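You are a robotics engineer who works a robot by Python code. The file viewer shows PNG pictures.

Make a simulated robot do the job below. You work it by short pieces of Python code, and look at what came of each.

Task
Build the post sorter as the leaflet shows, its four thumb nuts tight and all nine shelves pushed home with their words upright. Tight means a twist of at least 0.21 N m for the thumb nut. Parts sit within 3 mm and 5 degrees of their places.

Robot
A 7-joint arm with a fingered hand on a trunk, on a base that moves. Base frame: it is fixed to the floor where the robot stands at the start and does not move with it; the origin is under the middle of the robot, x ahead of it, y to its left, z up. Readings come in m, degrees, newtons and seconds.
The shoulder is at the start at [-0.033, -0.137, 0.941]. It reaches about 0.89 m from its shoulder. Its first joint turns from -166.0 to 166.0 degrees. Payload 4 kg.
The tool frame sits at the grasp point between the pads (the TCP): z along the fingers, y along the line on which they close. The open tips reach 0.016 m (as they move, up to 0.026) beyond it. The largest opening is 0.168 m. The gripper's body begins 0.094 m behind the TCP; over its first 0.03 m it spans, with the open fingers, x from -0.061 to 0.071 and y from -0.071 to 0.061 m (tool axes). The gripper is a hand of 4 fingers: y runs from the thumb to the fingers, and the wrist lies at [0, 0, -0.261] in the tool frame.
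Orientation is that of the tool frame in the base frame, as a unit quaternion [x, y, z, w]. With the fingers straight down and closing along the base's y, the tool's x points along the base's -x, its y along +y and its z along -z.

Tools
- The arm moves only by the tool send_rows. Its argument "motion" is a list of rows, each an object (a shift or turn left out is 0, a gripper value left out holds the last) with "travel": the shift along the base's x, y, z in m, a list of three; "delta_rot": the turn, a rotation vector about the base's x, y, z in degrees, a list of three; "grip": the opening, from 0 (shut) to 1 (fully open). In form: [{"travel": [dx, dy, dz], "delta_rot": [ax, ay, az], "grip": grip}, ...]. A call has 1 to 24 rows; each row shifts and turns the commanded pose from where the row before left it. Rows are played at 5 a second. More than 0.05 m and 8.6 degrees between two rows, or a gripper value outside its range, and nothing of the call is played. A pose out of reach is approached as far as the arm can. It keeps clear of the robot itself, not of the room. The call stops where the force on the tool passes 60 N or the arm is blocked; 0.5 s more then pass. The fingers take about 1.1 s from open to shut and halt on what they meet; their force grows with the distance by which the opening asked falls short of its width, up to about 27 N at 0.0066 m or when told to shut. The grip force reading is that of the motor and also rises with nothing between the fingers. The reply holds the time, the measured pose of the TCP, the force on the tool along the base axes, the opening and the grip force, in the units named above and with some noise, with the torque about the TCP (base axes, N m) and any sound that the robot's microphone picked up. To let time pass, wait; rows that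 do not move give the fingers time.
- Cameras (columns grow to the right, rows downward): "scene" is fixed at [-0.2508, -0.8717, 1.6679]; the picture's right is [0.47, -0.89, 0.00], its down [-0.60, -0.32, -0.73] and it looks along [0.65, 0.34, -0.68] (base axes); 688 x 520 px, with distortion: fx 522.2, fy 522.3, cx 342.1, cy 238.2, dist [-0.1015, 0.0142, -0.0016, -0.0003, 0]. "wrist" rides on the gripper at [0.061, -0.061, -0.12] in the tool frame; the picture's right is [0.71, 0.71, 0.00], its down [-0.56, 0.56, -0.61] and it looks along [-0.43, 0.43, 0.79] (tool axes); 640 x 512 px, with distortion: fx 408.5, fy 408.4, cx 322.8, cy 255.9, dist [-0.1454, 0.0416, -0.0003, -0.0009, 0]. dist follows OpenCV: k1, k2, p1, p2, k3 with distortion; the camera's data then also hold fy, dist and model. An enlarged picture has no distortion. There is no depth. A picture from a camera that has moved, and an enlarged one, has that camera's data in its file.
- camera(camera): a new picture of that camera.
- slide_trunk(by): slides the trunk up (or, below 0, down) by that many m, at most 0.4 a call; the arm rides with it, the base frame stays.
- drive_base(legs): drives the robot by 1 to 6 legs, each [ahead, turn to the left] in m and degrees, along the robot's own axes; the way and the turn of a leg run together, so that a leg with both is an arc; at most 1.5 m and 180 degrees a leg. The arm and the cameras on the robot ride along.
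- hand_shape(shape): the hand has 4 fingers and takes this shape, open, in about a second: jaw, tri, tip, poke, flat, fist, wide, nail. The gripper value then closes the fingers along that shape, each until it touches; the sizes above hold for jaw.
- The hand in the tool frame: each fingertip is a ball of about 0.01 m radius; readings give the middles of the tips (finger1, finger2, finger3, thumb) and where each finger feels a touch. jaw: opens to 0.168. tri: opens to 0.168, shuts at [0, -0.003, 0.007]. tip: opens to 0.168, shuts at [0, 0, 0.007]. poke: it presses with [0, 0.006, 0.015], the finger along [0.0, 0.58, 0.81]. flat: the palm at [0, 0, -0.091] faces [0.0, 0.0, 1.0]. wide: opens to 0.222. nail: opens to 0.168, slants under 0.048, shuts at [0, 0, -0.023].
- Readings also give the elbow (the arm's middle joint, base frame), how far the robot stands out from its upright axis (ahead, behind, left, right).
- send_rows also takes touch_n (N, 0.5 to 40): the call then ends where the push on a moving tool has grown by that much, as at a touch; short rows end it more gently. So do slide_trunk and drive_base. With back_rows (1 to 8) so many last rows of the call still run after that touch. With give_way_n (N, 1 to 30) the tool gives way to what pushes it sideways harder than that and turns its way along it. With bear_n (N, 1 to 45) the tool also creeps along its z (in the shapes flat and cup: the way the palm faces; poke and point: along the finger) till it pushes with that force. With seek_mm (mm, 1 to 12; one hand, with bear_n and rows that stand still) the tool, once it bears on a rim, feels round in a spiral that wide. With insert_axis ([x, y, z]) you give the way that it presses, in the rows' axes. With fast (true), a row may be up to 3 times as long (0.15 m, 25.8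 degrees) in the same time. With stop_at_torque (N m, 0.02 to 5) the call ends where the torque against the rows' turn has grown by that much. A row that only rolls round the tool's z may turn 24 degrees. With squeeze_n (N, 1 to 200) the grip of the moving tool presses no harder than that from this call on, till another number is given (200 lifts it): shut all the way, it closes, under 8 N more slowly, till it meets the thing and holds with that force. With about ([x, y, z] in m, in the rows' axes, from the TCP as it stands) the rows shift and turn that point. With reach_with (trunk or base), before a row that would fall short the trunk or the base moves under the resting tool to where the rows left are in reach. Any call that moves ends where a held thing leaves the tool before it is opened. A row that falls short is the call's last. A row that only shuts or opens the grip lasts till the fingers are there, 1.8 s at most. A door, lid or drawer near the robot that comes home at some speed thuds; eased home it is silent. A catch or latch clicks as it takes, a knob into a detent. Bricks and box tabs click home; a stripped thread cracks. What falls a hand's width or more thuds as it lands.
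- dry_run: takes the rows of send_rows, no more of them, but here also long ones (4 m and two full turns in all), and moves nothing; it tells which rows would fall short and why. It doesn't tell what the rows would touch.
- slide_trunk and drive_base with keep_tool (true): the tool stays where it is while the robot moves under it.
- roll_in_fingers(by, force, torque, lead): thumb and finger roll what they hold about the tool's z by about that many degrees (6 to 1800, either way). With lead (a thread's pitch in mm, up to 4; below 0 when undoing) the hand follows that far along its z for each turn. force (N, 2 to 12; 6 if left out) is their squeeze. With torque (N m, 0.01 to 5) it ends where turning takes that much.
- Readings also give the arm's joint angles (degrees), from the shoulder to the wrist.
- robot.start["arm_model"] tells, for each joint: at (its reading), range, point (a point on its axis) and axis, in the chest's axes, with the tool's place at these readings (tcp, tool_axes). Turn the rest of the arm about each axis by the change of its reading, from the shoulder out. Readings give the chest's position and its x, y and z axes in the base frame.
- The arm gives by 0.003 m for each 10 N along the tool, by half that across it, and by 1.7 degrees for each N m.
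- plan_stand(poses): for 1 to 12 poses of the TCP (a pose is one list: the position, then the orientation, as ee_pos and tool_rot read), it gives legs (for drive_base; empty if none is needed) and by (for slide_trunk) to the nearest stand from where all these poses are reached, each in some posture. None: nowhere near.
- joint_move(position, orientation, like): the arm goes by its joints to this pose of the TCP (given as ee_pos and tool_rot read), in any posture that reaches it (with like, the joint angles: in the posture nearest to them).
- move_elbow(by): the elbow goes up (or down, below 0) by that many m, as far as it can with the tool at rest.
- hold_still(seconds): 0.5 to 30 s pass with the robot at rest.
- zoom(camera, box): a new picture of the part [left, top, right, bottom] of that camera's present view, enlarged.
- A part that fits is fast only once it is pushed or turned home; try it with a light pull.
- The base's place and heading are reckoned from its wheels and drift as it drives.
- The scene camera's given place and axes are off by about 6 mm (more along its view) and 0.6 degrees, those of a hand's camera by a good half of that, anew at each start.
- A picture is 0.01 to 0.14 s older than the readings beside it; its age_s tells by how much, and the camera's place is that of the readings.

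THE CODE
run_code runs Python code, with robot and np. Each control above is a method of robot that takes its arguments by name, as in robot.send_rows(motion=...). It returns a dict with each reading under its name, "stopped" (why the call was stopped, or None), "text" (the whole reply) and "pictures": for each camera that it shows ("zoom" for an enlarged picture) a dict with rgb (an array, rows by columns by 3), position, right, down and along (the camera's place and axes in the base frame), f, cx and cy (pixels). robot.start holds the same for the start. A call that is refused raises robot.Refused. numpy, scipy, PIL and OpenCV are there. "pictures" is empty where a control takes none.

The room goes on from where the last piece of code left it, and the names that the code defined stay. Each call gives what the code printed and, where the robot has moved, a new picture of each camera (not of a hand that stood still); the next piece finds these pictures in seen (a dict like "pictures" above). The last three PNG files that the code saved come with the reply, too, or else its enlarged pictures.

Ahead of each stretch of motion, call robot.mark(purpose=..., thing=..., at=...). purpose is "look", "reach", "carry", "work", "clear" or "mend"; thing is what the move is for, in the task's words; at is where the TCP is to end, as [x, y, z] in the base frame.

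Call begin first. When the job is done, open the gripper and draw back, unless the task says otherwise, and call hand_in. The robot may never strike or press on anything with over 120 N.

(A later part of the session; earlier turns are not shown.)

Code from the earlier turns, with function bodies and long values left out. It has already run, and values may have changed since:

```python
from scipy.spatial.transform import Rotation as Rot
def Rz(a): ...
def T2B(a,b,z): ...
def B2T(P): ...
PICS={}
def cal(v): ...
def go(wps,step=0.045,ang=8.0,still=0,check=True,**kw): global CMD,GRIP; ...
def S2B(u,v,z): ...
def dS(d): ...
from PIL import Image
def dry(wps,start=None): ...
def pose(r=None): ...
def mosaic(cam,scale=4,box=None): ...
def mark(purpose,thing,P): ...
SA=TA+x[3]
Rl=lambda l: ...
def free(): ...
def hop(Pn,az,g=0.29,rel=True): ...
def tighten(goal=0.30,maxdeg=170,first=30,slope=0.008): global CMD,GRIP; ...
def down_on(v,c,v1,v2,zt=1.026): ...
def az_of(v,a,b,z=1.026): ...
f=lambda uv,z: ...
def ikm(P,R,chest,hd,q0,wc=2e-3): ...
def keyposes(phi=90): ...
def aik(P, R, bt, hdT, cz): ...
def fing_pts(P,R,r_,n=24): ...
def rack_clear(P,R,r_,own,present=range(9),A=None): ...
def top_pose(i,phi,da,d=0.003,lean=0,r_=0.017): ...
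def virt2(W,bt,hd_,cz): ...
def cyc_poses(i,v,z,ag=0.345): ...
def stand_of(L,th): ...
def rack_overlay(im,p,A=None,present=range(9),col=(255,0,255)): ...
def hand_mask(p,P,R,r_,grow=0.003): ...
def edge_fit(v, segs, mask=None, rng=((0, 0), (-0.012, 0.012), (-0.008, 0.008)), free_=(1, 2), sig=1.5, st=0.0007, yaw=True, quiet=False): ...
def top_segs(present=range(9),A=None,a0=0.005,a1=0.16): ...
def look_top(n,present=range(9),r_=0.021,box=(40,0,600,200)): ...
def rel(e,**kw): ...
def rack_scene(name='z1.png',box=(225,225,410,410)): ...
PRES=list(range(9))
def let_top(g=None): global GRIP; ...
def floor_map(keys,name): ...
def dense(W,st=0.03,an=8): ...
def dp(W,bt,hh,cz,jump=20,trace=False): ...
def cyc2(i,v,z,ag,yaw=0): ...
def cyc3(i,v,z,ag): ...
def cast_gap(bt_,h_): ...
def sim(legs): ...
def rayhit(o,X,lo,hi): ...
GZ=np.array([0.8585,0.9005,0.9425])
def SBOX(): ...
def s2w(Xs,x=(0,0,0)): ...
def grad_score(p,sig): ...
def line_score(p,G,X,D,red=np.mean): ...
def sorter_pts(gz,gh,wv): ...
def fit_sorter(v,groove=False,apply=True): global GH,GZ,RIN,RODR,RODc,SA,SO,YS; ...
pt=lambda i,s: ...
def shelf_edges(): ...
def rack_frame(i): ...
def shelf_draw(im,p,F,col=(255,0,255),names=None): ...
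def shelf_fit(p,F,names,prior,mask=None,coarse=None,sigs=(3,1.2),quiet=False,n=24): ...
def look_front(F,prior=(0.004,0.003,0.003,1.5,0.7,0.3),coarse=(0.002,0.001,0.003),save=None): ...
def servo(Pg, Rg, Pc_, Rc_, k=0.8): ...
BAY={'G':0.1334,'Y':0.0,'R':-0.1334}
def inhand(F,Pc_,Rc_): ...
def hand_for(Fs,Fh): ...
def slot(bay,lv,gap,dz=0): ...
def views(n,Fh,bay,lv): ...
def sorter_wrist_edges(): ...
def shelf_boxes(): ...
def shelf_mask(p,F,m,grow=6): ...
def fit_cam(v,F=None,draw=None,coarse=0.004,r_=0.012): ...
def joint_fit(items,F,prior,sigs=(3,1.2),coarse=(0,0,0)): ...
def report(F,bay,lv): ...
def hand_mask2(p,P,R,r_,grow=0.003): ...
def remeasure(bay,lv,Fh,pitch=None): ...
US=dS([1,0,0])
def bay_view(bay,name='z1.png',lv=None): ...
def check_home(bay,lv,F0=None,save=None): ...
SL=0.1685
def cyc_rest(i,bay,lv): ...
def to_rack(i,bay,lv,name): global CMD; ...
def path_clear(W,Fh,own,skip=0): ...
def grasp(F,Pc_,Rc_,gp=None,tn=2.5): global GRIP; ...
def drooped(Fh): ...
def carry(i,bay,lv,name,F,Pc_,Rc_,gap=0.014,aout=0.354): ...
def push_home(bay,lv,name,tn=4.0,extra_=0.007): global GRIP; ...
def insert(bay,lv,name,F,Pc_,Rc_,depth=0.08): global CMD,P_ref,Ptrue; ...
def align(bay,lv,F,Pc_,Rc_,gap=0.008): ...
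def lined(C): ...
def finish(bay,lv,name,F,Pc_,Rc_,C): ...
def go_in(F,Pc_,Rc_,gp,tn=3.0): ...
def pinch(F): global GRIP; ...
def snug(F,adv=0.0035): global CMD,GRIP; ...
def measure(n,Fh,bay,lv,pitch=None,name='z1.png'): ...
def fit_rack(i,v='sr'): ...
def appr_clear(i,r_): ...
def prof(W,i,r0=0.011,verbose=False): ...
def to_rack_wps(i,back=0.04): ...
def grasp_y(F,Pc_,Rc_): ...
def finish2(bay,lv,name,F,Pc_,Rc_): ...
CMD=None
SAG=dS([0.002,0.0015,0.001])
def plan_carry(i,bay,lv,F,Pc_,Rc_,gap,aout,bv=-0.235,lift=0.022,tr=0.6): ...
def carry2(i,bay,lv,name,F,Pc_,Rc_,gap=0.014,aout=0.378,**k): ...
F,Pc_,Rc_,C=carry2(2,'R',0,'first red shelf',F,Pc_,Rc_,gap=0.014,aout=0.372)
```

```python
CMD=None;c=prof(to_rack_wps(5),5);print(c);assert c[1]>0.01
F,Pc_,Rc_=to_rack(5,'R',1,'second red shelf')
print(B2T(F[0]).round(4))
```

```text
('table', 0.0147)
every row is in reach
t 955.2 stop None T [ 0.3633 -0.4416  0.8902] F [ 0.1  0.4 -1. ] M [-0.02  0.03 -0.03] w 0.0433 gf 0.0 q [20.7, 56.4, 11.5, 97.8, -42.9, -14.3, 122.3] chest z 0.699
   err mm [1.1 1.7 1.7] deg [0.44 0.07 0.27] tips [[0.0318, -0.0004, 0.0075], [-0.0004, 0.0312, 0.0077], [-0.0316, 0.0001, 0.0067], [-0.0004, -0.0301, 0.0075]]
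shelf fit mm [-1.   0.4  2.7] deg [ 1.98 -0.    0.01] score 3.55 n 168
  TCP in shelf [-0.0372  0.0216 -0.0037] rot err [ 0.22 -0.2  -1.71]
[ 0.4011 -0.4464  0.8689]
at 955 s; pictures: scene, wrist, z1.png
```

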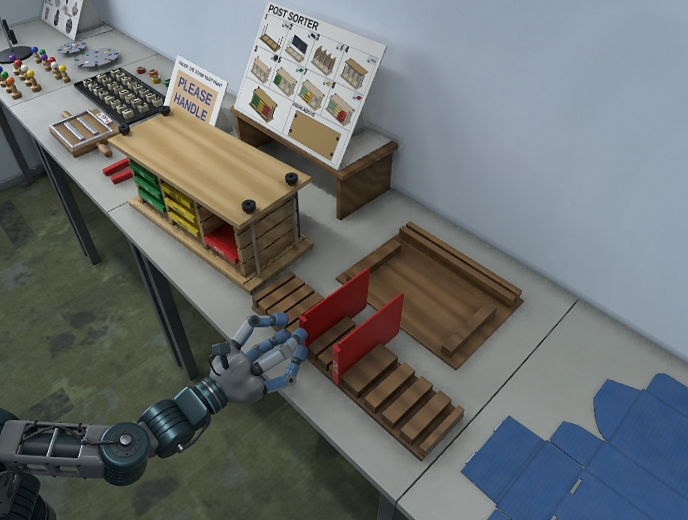

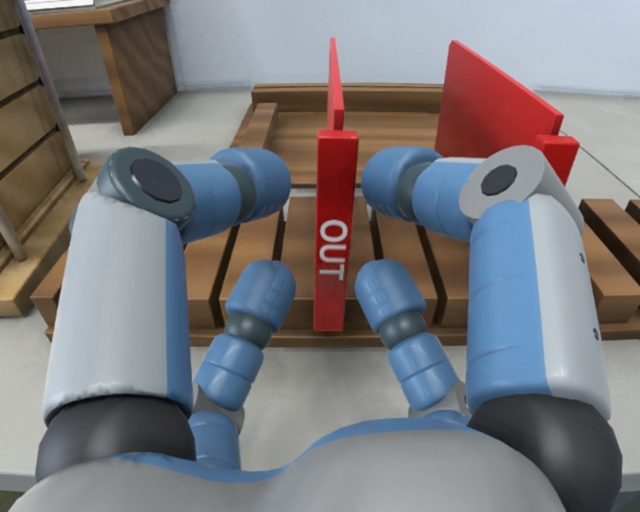

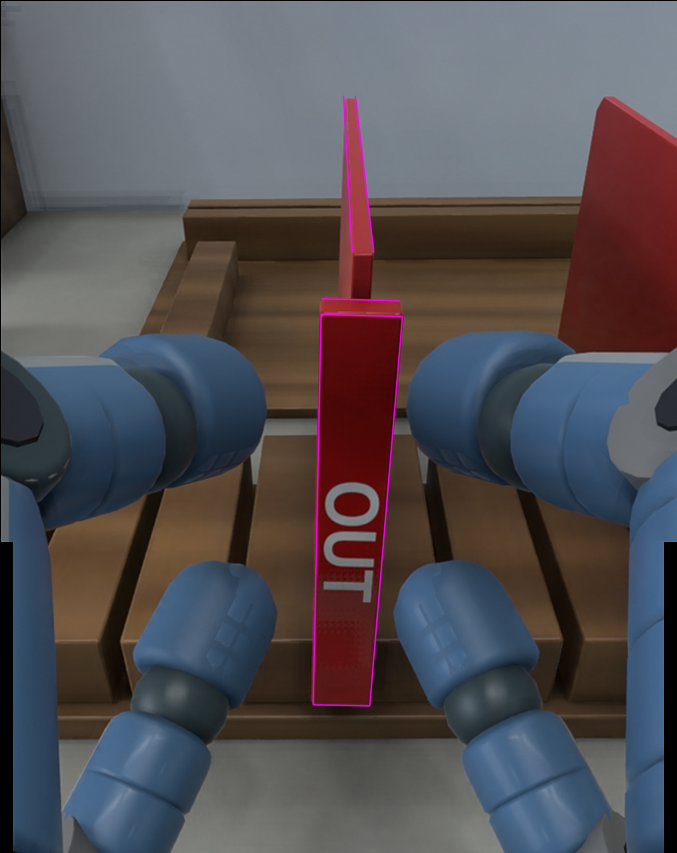

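```python
F,Pc_,Rc_=grasp(F,Pc_,Rc_,gp=np.array([0.008,0.02,0]))
DROOP=(0.4,1.5,-0.6);SAG=dS([0.001,0.002,0.001])
F,Pc_,Rc_,C=carry2(5,'R',1,'second red shelf',F,Pc_,Rc_,gap=0.014,aout=0.372,tr=0.7,lift=0.024)
print(lined(C),'TCP in shelf',(F[1].T@(Pc_-F[0])).round(4))
```

```text
t 957.6 stop None T [ 0.4065 -0.447   0.888 ] F [ 0.1 -0.8  0.7] M [0.   0.02 0.  ] w 0.0433 gf 0.0 q [21.7, 50.1, 18.5, 88.1, -36.8, -13.2, 126.6] chest z 0.699
   err mm [0.  0.4 0.2] deg [-0.02  0.11  0.11] tips [[0.0318, -0.0004, 0.0075], [-0.0004, 0.0312, 0.0077], [-0.0316, 0.0001, 0.0067], [-0.0004, -0.0301, 0.0075]]
shelf fit mm [-0.1  0.3 -1.7] deg [ 0.21  0.07 -0.23] score 3.79 n 143
  TCP in shelf [0.0062 0.0195 0.0003] rot err [ 0.07  0.15 -0.84]
t 959.5 stop None T [ 0.4068 -0.4466  0.8881] F [-0.1  0.5  0.5] M [ 0.03 -0.03  0.02] w 0.0059 gf 15.8 q [21.7, 50.1, 18.5, 88.0, -36.8, -13.3, 126.6] chest z 0.699
   [[0.0127, 0.0003, 0.0065], [-0.0001, 0.0129, 0.0059], [-0.0121, 0.0004, 0.0068], [-0.0009, -0.0122, 0.0055]] [[0.0102, -0.0057, 0.0035], [-0.0054, 0.0101, 0.0033], [-0.0081, 0.0046, 0.0051], [0.0042, -0.0079, 0.0028]]
shelf fit mm [-1.3  0.1  0.2] deg [-0.34  0.1  -0.34] score 3.71 n 120
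  TCP in shelf [ 0.0077  0.0195 -0.0002] rot err [ 0.31  0.47 -0.47]
clear (0.0144, 'front') hand 0.0403
t 965.5 stop None T [ 0.2536 -0.1272  0.9017] F [-0.1  0.4 -1.3] M [0.01 0.06 0.  ] w 0.0057 gf 16.2 q [-19.1, 56.9, -13.8, 123.4, -8.5, -20.7, 41.6] chest z 0.6989
   ['mean force: [-0.02, 0.25, -0.83]', 'touch: [[0.0092, -0.0039, 0.0046], [-0.0037, 0.0092, 0.0042], [-0.0066, 0.0038, 0.0059], [0.0035, -0.0071, 0.0063]]']
   err mm [-1.5  1.5  0.1] deg [ 0.36  0.35 -0.21] tips [[0.0119, 0.0013, 0.0066], [-0.0003, 0.0111, 0.0054], [-0.0121, 0.0004, 0.0068], [0.0002, -0.0105, 0.0058]]
shelf fit mm [ 1.6 -0.6 -0.1] deg [-0.59 -1.06  0.05] score 4.73 n 145
cam fit S mm [2.6 1.4 2.1] deg [-0.01  0.19  0.13] score 2.98 n 122
scene fit mm [-1.3 -3.3  0. ] yaw -0.2 score 3.68
shelf fit mm [0. 0. 0.] deg [-0.02 -0.02  0.  ] score 5.69 n 73
vs groove mm: left [-11.3  -2.6   2.9] right [-11.8  -2.6   3.5] front [-180.1   -2.     1.6] rot [-0.27 -0.54 -0.21]
False TCP in shelf [ 0.0058  0.0202 -0.0003]
at 965 s; pictures: scene, wrist, z2.png, z1.png
```

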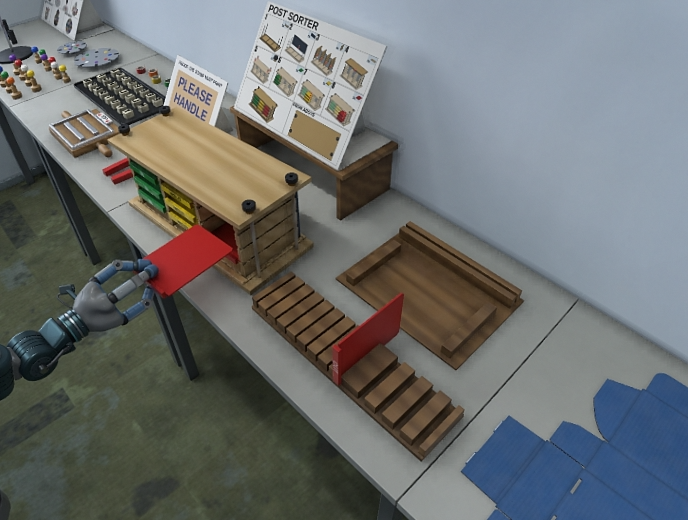

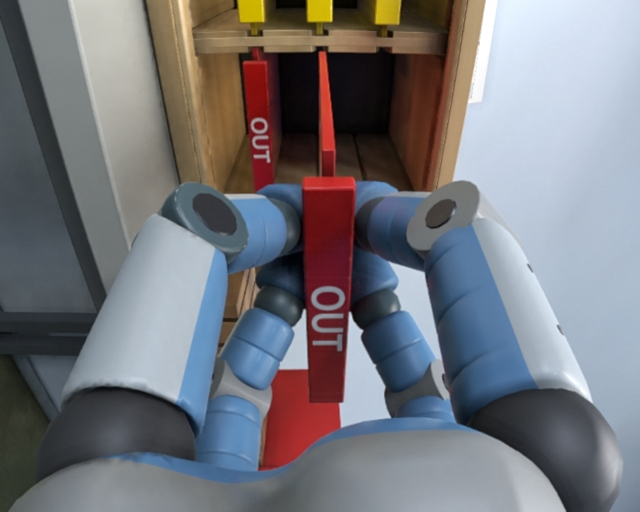

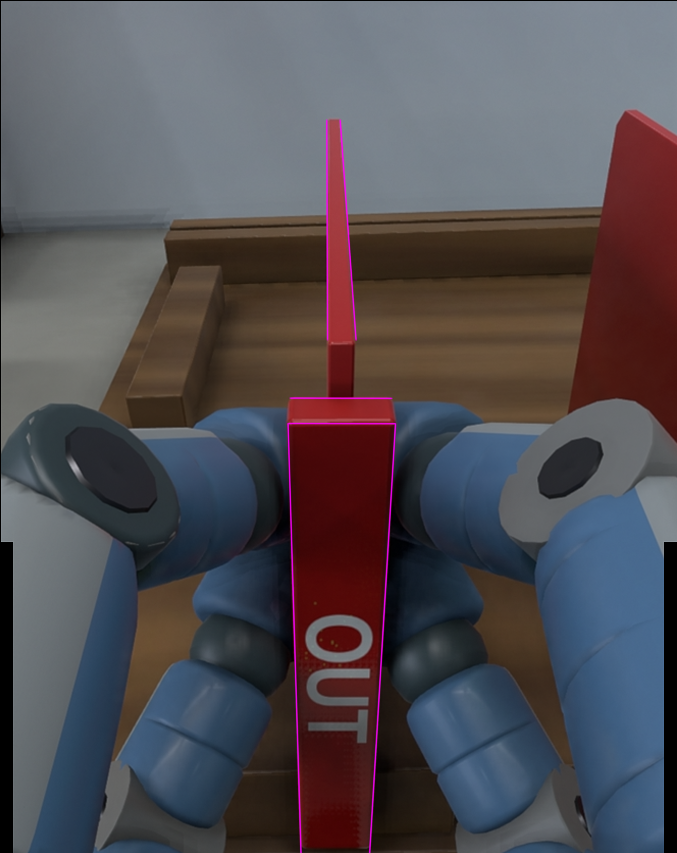

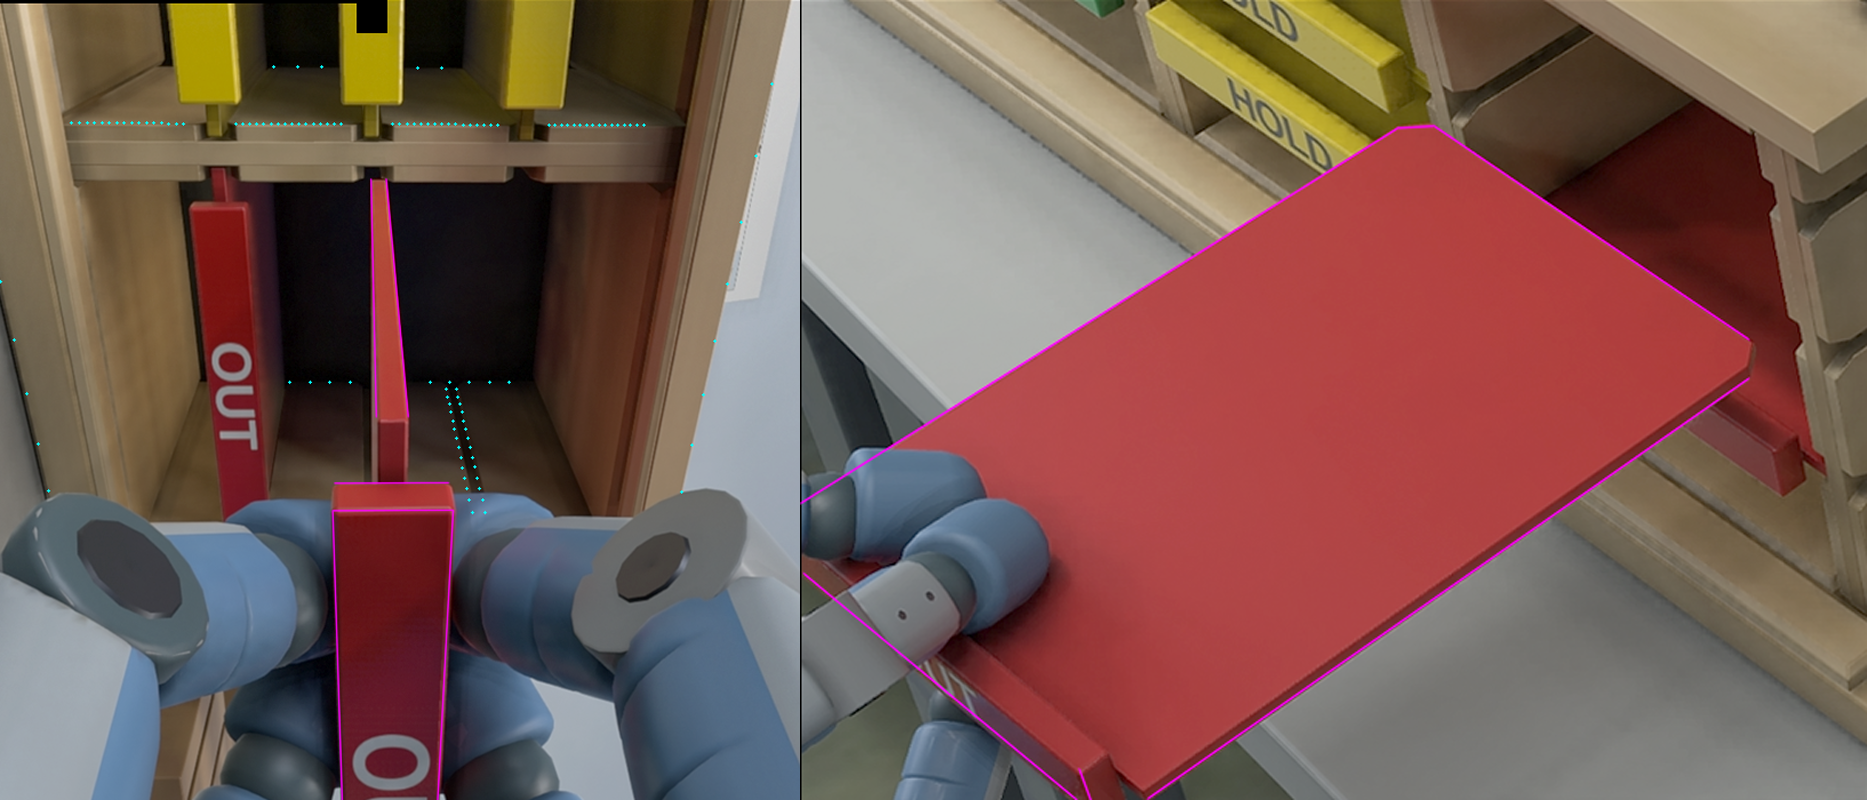

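```python
finish2('R',1,'second red shelf',F,Pc_,Rc_)
```

```text
t 969.8 stop None T [ 0.3453 -0.1188  0.8987] F [-1.6 -0.3  0.2] M [ 0.05  0.01 -0.09] w 0.0058 gf 15.8 q [-14.7, 48.2, 3.8, 105.0, -4.2, -19.7, 43.2] chest z 0.6989
   ['touch: [[0.008, -0.0038, 0.0052], [-0.003, 0.0084, 0.0049], [-0.0082, 0.004, 0.0059], [0.0038, -0.0077, 0.006]]']
   err mm [-0.7  0.3 -1.6] deg [0.18 0.19 0.05] tips [[0.0119, 0.0013, 0.0066], [-0.0003, 0.0111, 0.0054], [-0.0112, 0.0, 0.0065], [0.0002, -0.0105, 0.0058]]
depth 0.0806
t 971.3 stop None T [ 0.3456 -0.1183  0.8984] F [ 0.4 -0.5 -0.1] M [-0.   -0.06  0.  ] w 0.045 gf 0.1 q [-14.6, 48.2, 3.8, 105.0, -4.4, -19.7, 43.0] chest z 0.6989
t 973.2 stop None T [ 0.3097 -0.1411  0.9066] F [ 0.5  0.5 -0.5] M [ 0.01 -0.02  0.02] w 0.0112 gf 0.0 q [-14.5, 52.1, -4.6, 112.4, -7.6, -17.6, 42.6] chest z 0.6989
   err mm [ 1.8  1.4 -0.3] deg [0.03 0.28 0.03] tips [[0.0167, -0.0003, 0.0062], [0.0002, 0.0146, 0.007], [-0.0152, -0.0001, 0.007], [-0.0002, -0.0145, 0.0071]]
t 978.0 stop stopped in row 13: the force on the tool changed by as much as was asked; the commanded pose now lies on the row's line, as far along as the tool got T [ 0.398  -0.1334  0.9057] F [-1.9  0.3 -0.3] M [-0.02  0.03  0.01] w 0.0 gf 5.0 q [-9.3, 42.9, 12.2, 92.2, -3.3, -14.3, 44.1] chest z 0.6989
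   ["stopped in row 13: the force on the tool changed by as much as was asked; the commanded pose now lies on the row's line, as far along as the tool got"]
   err mm [-12.5   0.6  -1.2] deg [ 0.08  0.42 -0.11] tips [[0.0122, -0.0002, 0.0077], [0.0, 0.0107, 0.0081], [-0.0113, -0.0002, 0.0095], [0.0, -0.0089, 0.0074]]
TCP u -0.1143 expected home -0.1097
sorter du,dv mm [ 0. -0.] dyaw -0.0 grooves [0. 0. 0. 0.] score 4.32
shelf fit mm [-1.2 -0.7  0. ] deg [0.   0.   0.02] score 3.25 n 101
plate front at u=-0.0842, dv=-0.0007
at 979 s; pictures: scene, wrist, z3.png
```

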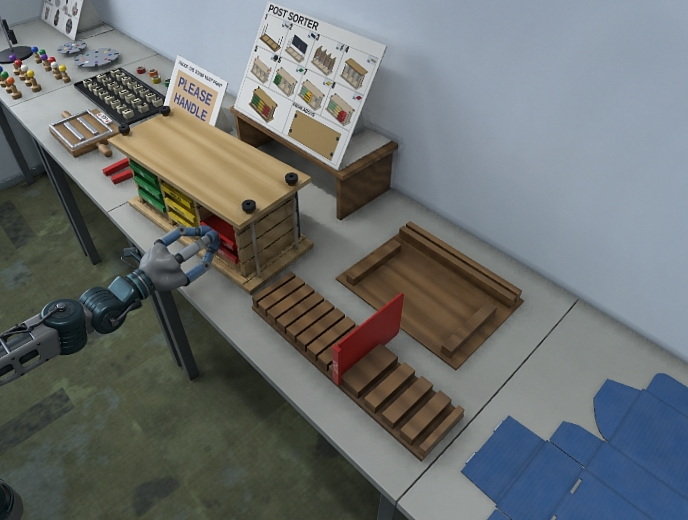

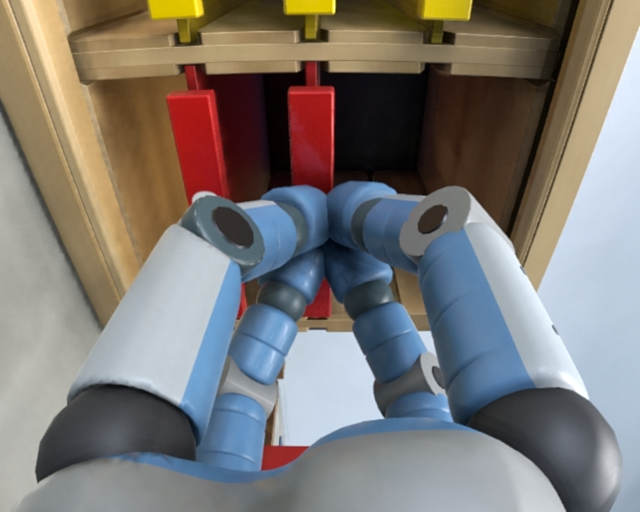

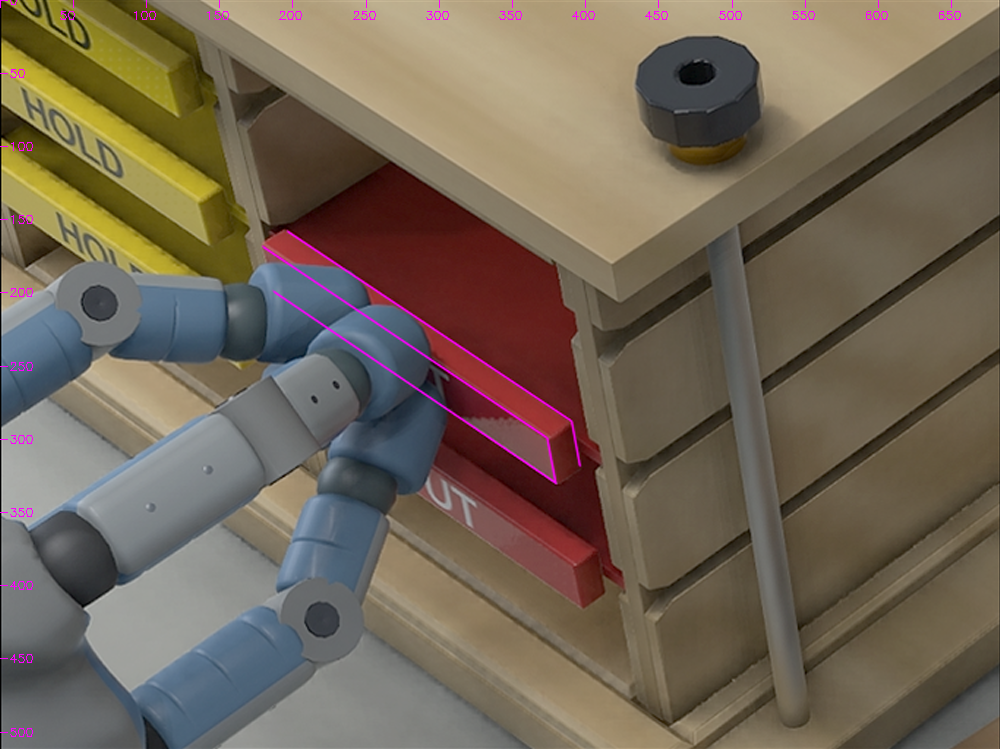

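```python
CMD=None;c=prof(to_rack_wps(8),8);print(c);assert c[1]>0.01
F,Pc_,Rc_=to_rack(8,'R',2,'third red shelf')
print(B2T(F[0]).round(4))
```

```text
('ownbar', 0.019)
every row is in reach
t 984.3 stop None T [ 0.3608 -0.534   0.8886] F [-0.3 -1.1  0.3] M [ 0.02 -0.03  0.01] w 0.044 gf 0.1 q [32.8, 52.0, 18.8, 88.3, -49.8, -11.3, 121.8] chest z 0.6989
   err mm [1.  0.4 0.1] deg [-0.14 -0.01 -0.17] tips [[0.0329, -0.0005, 0.0066], [-0.0005, 0.0299, 0.0066], [-0.0313, 0.0001, 0.0075], [0.0001, -0.0304, 0.006]]
shelf fit mm [-0.4  0.8  1.9] deg [-0.17 -0.04 -0.03] score 3.64 n 168
  TCP in shelf [-0.0366  0.021  -0.0023] rot err [-0.12  0.22 -0.01]
[ 0.3994 -0.5366  0.8693]
at 984 s; pictures: scene, wrist, z1.png
```

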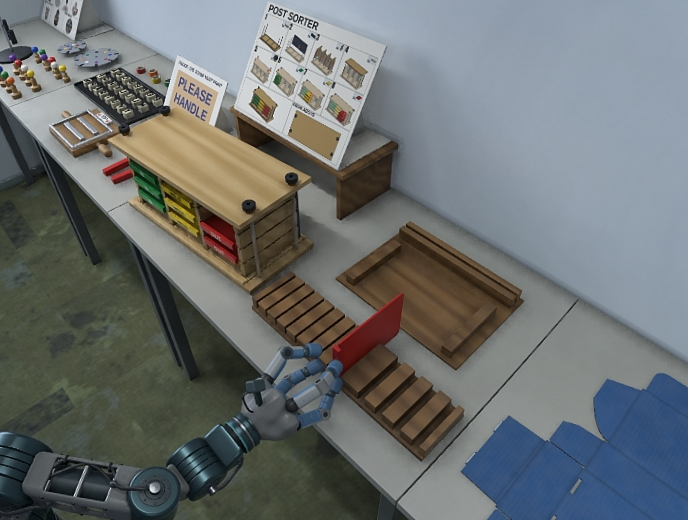

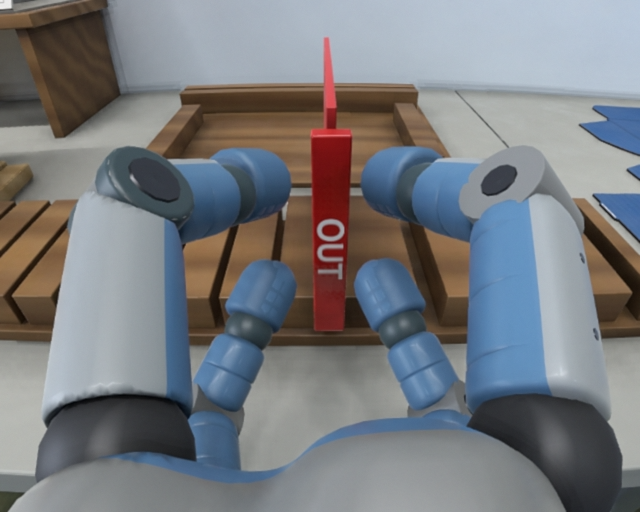

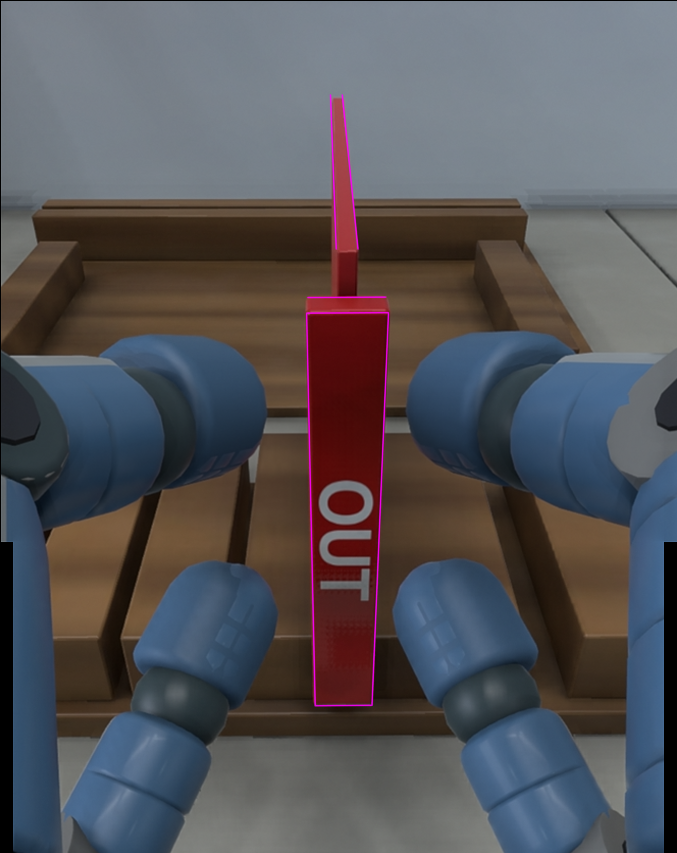

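```python
F,Pc_,Rc_=grasp(F,Pc_,Rc_,gp=np.array([0.008,0.02,0]))
DROOP=(0.4,1.2,-0.6);SAG=dS([0.002,0.0,0.001])
F,Pc_,Rc_,C=carry2(8,'R',2,'third red shelf',F,Pc_,Rc_,gap=0.02,aout=0.372,tr=0.8,lift=0.026)
print(lined(C),'TCP in shelf',(F[1].T@(Pc_-F[0])).round(4))
```

```text
t 986.7 stop None T [ 0.4063 -0.5363  0.889 ] F [0.4 1.2 0. ] M [0.04 0.01 0.01] w 0.044 gf 0.1 q [34.1, 45.0, 25.4, 78.0, -43.6, -9.8, 125.6] chest z 0.6989
   err mm [2.7 0.8 0.5] deg [-0.15 -0.07 -0.36] tips [[0.0329, -0.0005, 0.0066], [-0.0005, 0.0299, 0.0066], [-0.0313, 0.0001, 0.0075], [0.0001, -0.0304, 0.006]]
shelf fit mm [-1.8  0.9  2.2] deg [ 0.09 -0.06 -0.31] score 3.74 n 142
  TCP in shelf [ 0.0087  0.0204 -0.0008] rot err [ 0.23  0.42 -0.18]
t 988.6 stop None T [ 0.407  -0.5378  0.889 ] F [ 0.2 -1.3 -0.2] M [-0.04  0.02  0.02] w 0.0089 gf 16.5 q [34.2, 45.0, 25.5, 77.9, -43.6, -9.8, 125.6] chest z 0.6989
   [[0.0123, 0.0002, 0.0061], [0.0, 0.0112, 0.0079], [-0.0133, 0.0001, 0.0053], [-0.0005, -0.0124, 0.0058]] [[0.0069, -0.0033, 0.0045], [-0.0038, 0.0068, 0.0057], [-0.0085, 0.0055, 0.0052], [0.0053, -0.0085, 0.0057]]
shelf fit mm [-1.3  0.7 -2. ] deg [-0.23  0.03 -0.42] score 3.69 n 104
  TCP in shelf [0.0103 0.0196 0.0008] rot err [0.36 0.73 0.14]
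clear (0.0214, 'front') hand 0.042
t 994.2 stop None T [ 0.2545 -0.1259  0.9469] F [-0.6  0.1 -1.3] M [ 0.04  0.05 -0.03] w 0.0089 gf 16.0 q [-18.5, 56.5, -15.2, 115.8, -9.0, -12.0, 43.2] chest z 0.6994
   ['mean force: [0.22, -0.12, -1.63]', 'touch: [[0.008, -0.0029, 0.004], [-0.0034, 0.0074, 0.0057], [-0.0078, 0.004, 0.0061], [0.0046, -0.0082, 0.0044]]']
   err mm [4.  1.  1.4] deg [ 0.1  -0.09  0.13] tips [[0.0111, -0.0001, 0.0067], [0.0, 0.0112, 0.0079], [-0.0133, 0.0001, 0.0053], [-0.0005, -0.0124, 0.0058]]
shelf fit mm [ 1.1 -0.6 -0.1] deg [ 0.31 -0.1   0.57] score 5.1 n 113
cam fit S mm [1.8 2.6 0.7] deg [0.02 0.01 0.24] score 2.97 n 90
scene fit mm [ 0.4 -3.   0. ] yaw 0.34 score 3.91
shelf fit mm [ 0.  0. -0.] deg [-0.    0.03  0.  ] score 5.58 n 74
vs groove mm: left [-12.7   2.5   3.3] right [-9.7  2.5  2.3] front [-179.6   -1.5    2.5] rot [ 0.46 -0.11  1.36]
False TCP in shelf [0.0093 0.0202 0.0005]
at 994 s; pictures: scene, wrist, z2.png, z1.png
```

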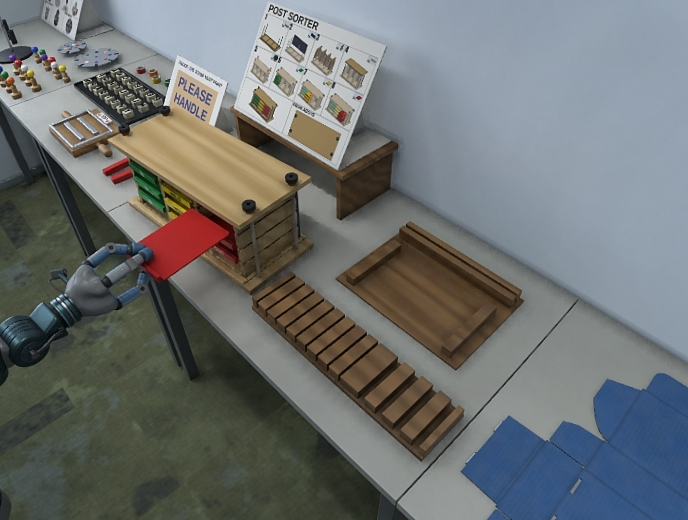

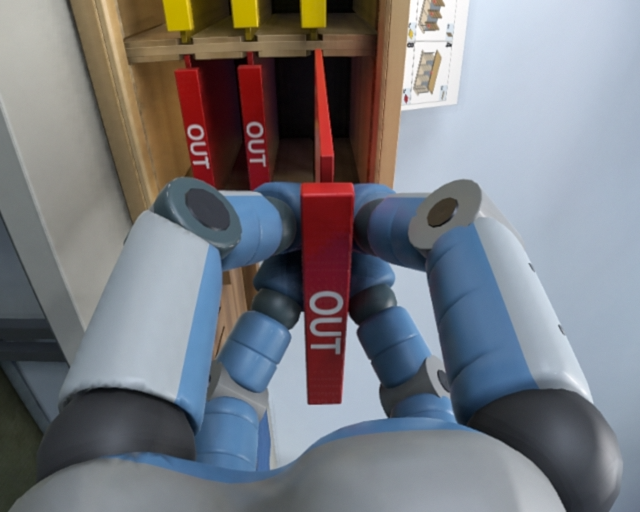

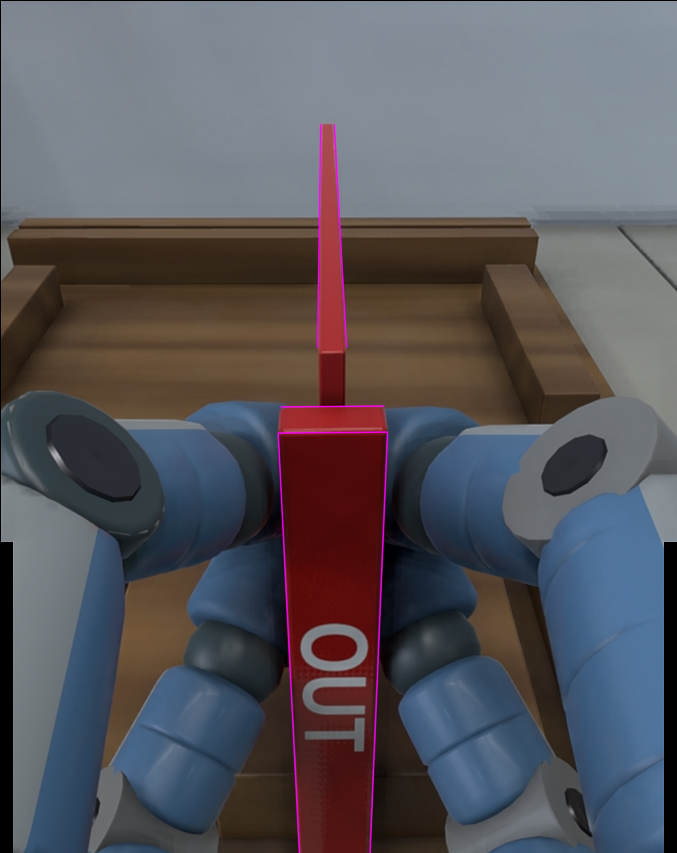

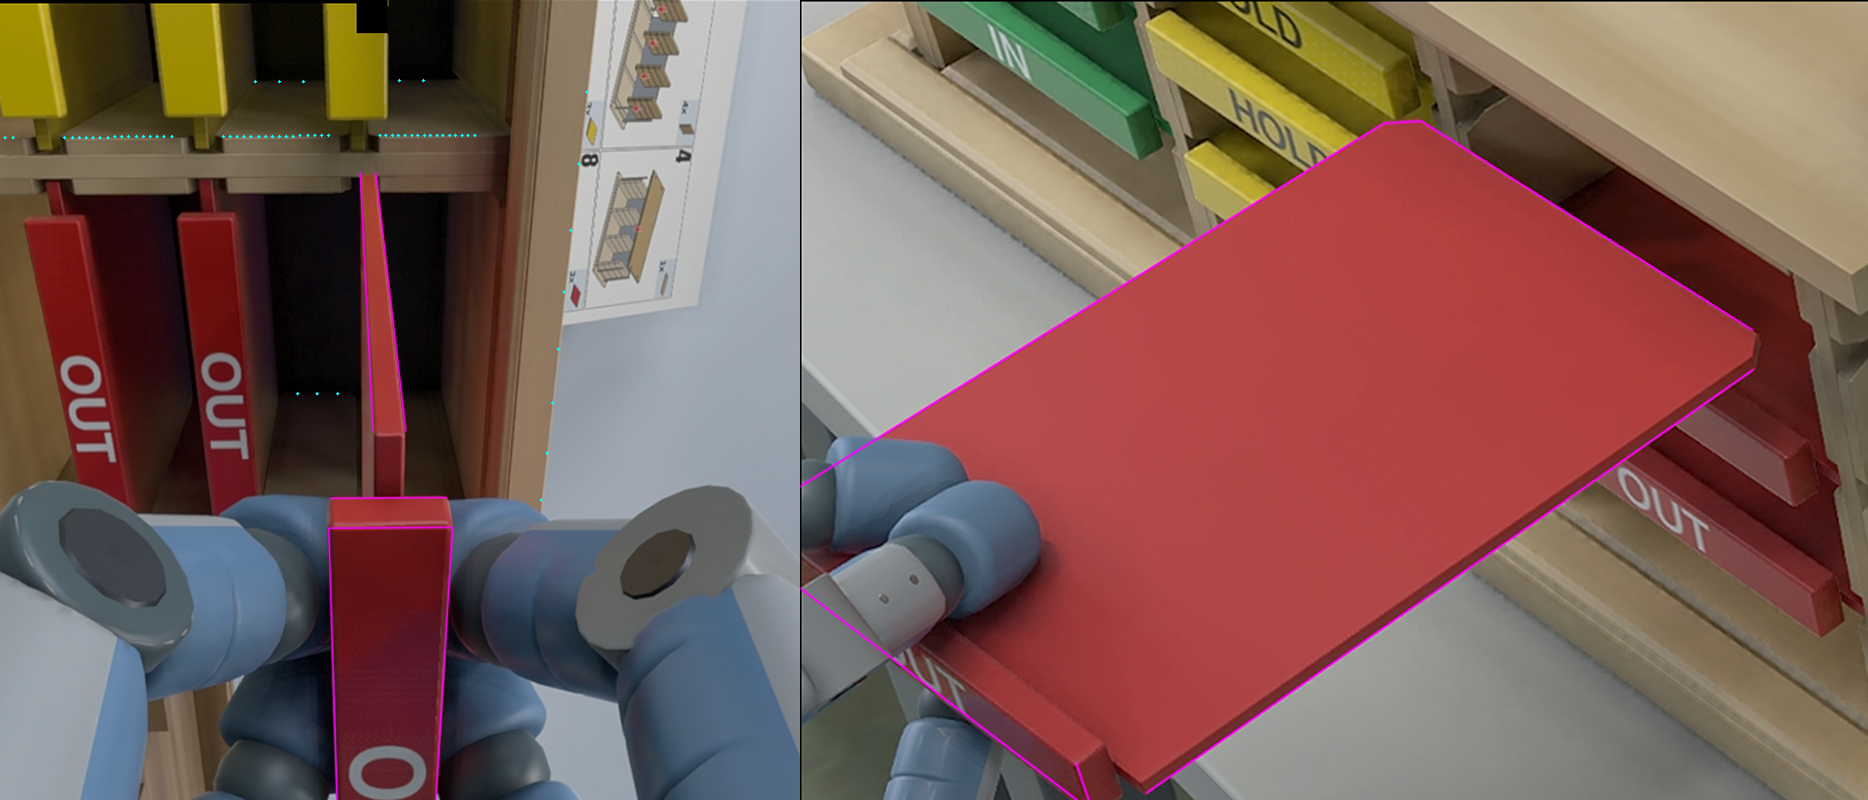

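```python
finish2('R',2,'third red shelf',F,Pc_,Rc_)
```

```text
t 998.8 stop None T [ 0.3452 -0.1183  0.9433] F [-1.2 -0.1  0.4] M [ 0.03 -0.   -0.02] w 0.0089 gf 15.9 q [-15.5, 47.8, 2.7, 98.3, -1.7, -12.6, 44.0] chest z 0.6994
   ['touch: [[0.0079, -0.0033, 0.0042], [-0.0036, 0.0063, 0.006], [-0.0074, 0.0041, 0.0051], [0.0041, -0.0082, 0.005]]']
   err mm [ 3.4 -0.2  0.3] deg [ 0.11 -0.34  0.01] tips [[0.0111, -0.0001, 0.0067], [0.0, 0.0112, 0.0079], [-0.0133, 0.0001, 0.0053], [-0.0005, -0.0124, 0.0058]]
depth 0.0793
t 1000.2 stop None T [ 0.3452 -0.1181  0.9432] F [ 0.9 -0.6  0.2] M [ 0.   -0.04 -0.01] w 0.0442 gf 0.2 q [-15.5, 47.8, 2.7, 98.3, -1.7, -12.7, 43.9] chest z 0.6994
t 1002.1 stop None T [ 0.3075 -0.1411  0.9489] F [ 0.1 -0.7  0. ] M [-0.03 -0.02 -0.01] w 0.0079 gf 0.1 q [-14.5, 52.0, -6.2, 106.2, -7.0, -10.7, 43.5] chest z 0.6994
   err mm [3.9 0.3 0.1] deg [-0.04 -0.55  0.  ] tips [[0.0135, -0.0001, 0.007], [0.0003, 0.0148, 0.0058], [-0.0137, -0.0001, 0.007], [-0.0002, -0.0112, 0.0069]]
t 1007.2 stop stopped in row 15: the force on the tool changed by as much as was asked; the commanded pose now lies on the row's line, as far along as the tool got T [ 0.3988 -0.135   0.9494] F [-2.1  0.1 -1.2] M [0.03 0.05 0.03] w 0.0003 gf 5.2 q [-8.8, 42.4, 11.4, 85.5, -3.0, -7.8, 44.3] chest z 0.6994
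   ["stopped in row 15: the force on the tool changed by as much as was asked; the commanded pose now lies on the row's line, as far along as the tool got"]
   err mm [-5.  -1.8  0.6] deg [-0.04 -0.55  0.  ] tips [[0.0112, -0.0003, 0.008], [-0.0002, 0.0107, 0.0077], [-0.0111, -0.0003, 0.0078], [0.0005, -0.0089, 0.0079]]
TCP u -0.1112 expected home -0.1097
sorter du,dv mm [ 0. -0.] dyaw 0.0 grooves [0. 0. 0. 0.] score 4.33
shelf fit mm [5.  2.7 0. ] deg [ 0.    0.   -0.02] score 3.0 n 98
plate front at u=-0.0780, dv=0.0027
at 1007 s; pictures: scene, wrist, z3.png
```

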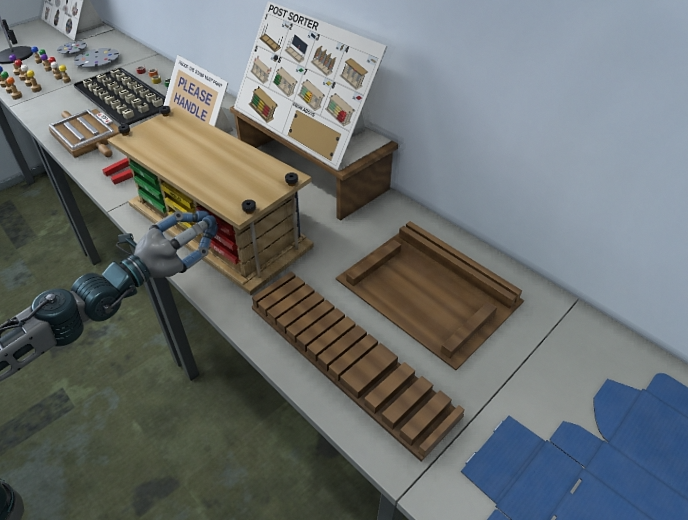

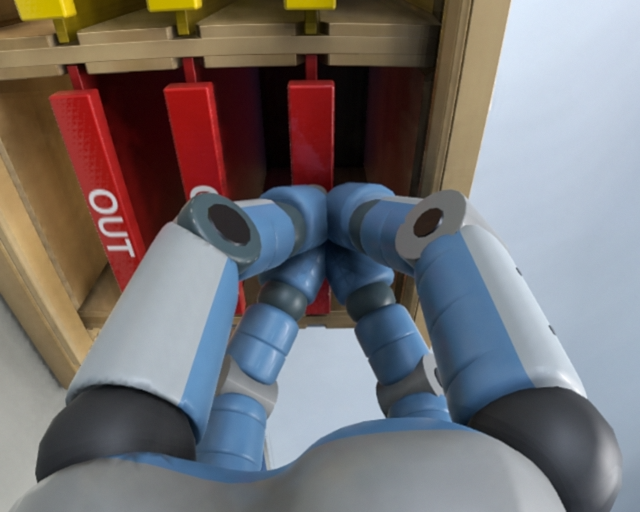

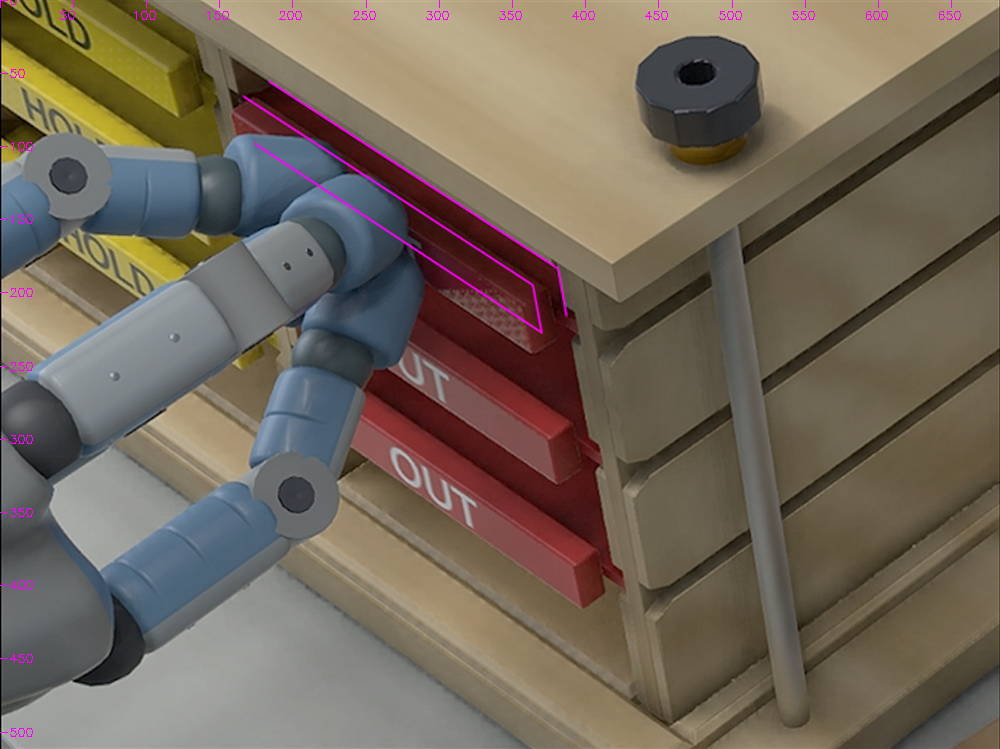

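```python
CMD=None;P,R=pose();Pe=P-US*0.2+[0,0,0.02]
W=[(P-US*0.04+[0,0,0.003],R,None,0.02),(Pe,R,0.8,0.035)]
print(dry(W).split('\n')[0])
mark('clear','post sorter',Pe)
r=go(W,still=1,squeeze_n=200)
PICS['sfin']=mosaic('scene',6,(105,95,315,300));p=cal('sfin')
im=(255*(p['rgb']/255.)**(1/1.5)).astype(np.uint8).copy();Image.fromarray(im).save('z1.png')
for b in 'GYR':
    for l in range(3): shelf_draw(im,p,(S2B(-0.0835,BAY[b],GZ[l]),Rz(SA)),names=['barend-1','barlong-1','barlong+1','barend+1'])
Image.fromarray(im).save('z2.png')
Image.fromarray((255*(cal('s121')['rgb']/255.)**(1/1.5)).astype(np.uint8)).save('z3.png')
```

```text
every row is in reach
t 1009.5 stop None T [ 0.1973 -0.1499  0.97  ] F [-0.  -0.2 -1.2] M [-0.    0.01 -0.02] w 0.1314 gf 0.0 q [-14.7, 58.4, -29.6, 121.3, -13.2, -2.1, 44.4] chest z 0.6994
   err mm [-2.2  1.5  0.6] deg [0.14 0.57 0.22] tips [[0.075, 0.0, 0.007], [-0.0005, 0.0754, 0.0065], [-0.0749, 0.0005, 0.0073], [0.0001, -0.076, 0.0075]]
at 1009 s; pictures: scene, wrist, z1.png, z2.png, z3.png
```

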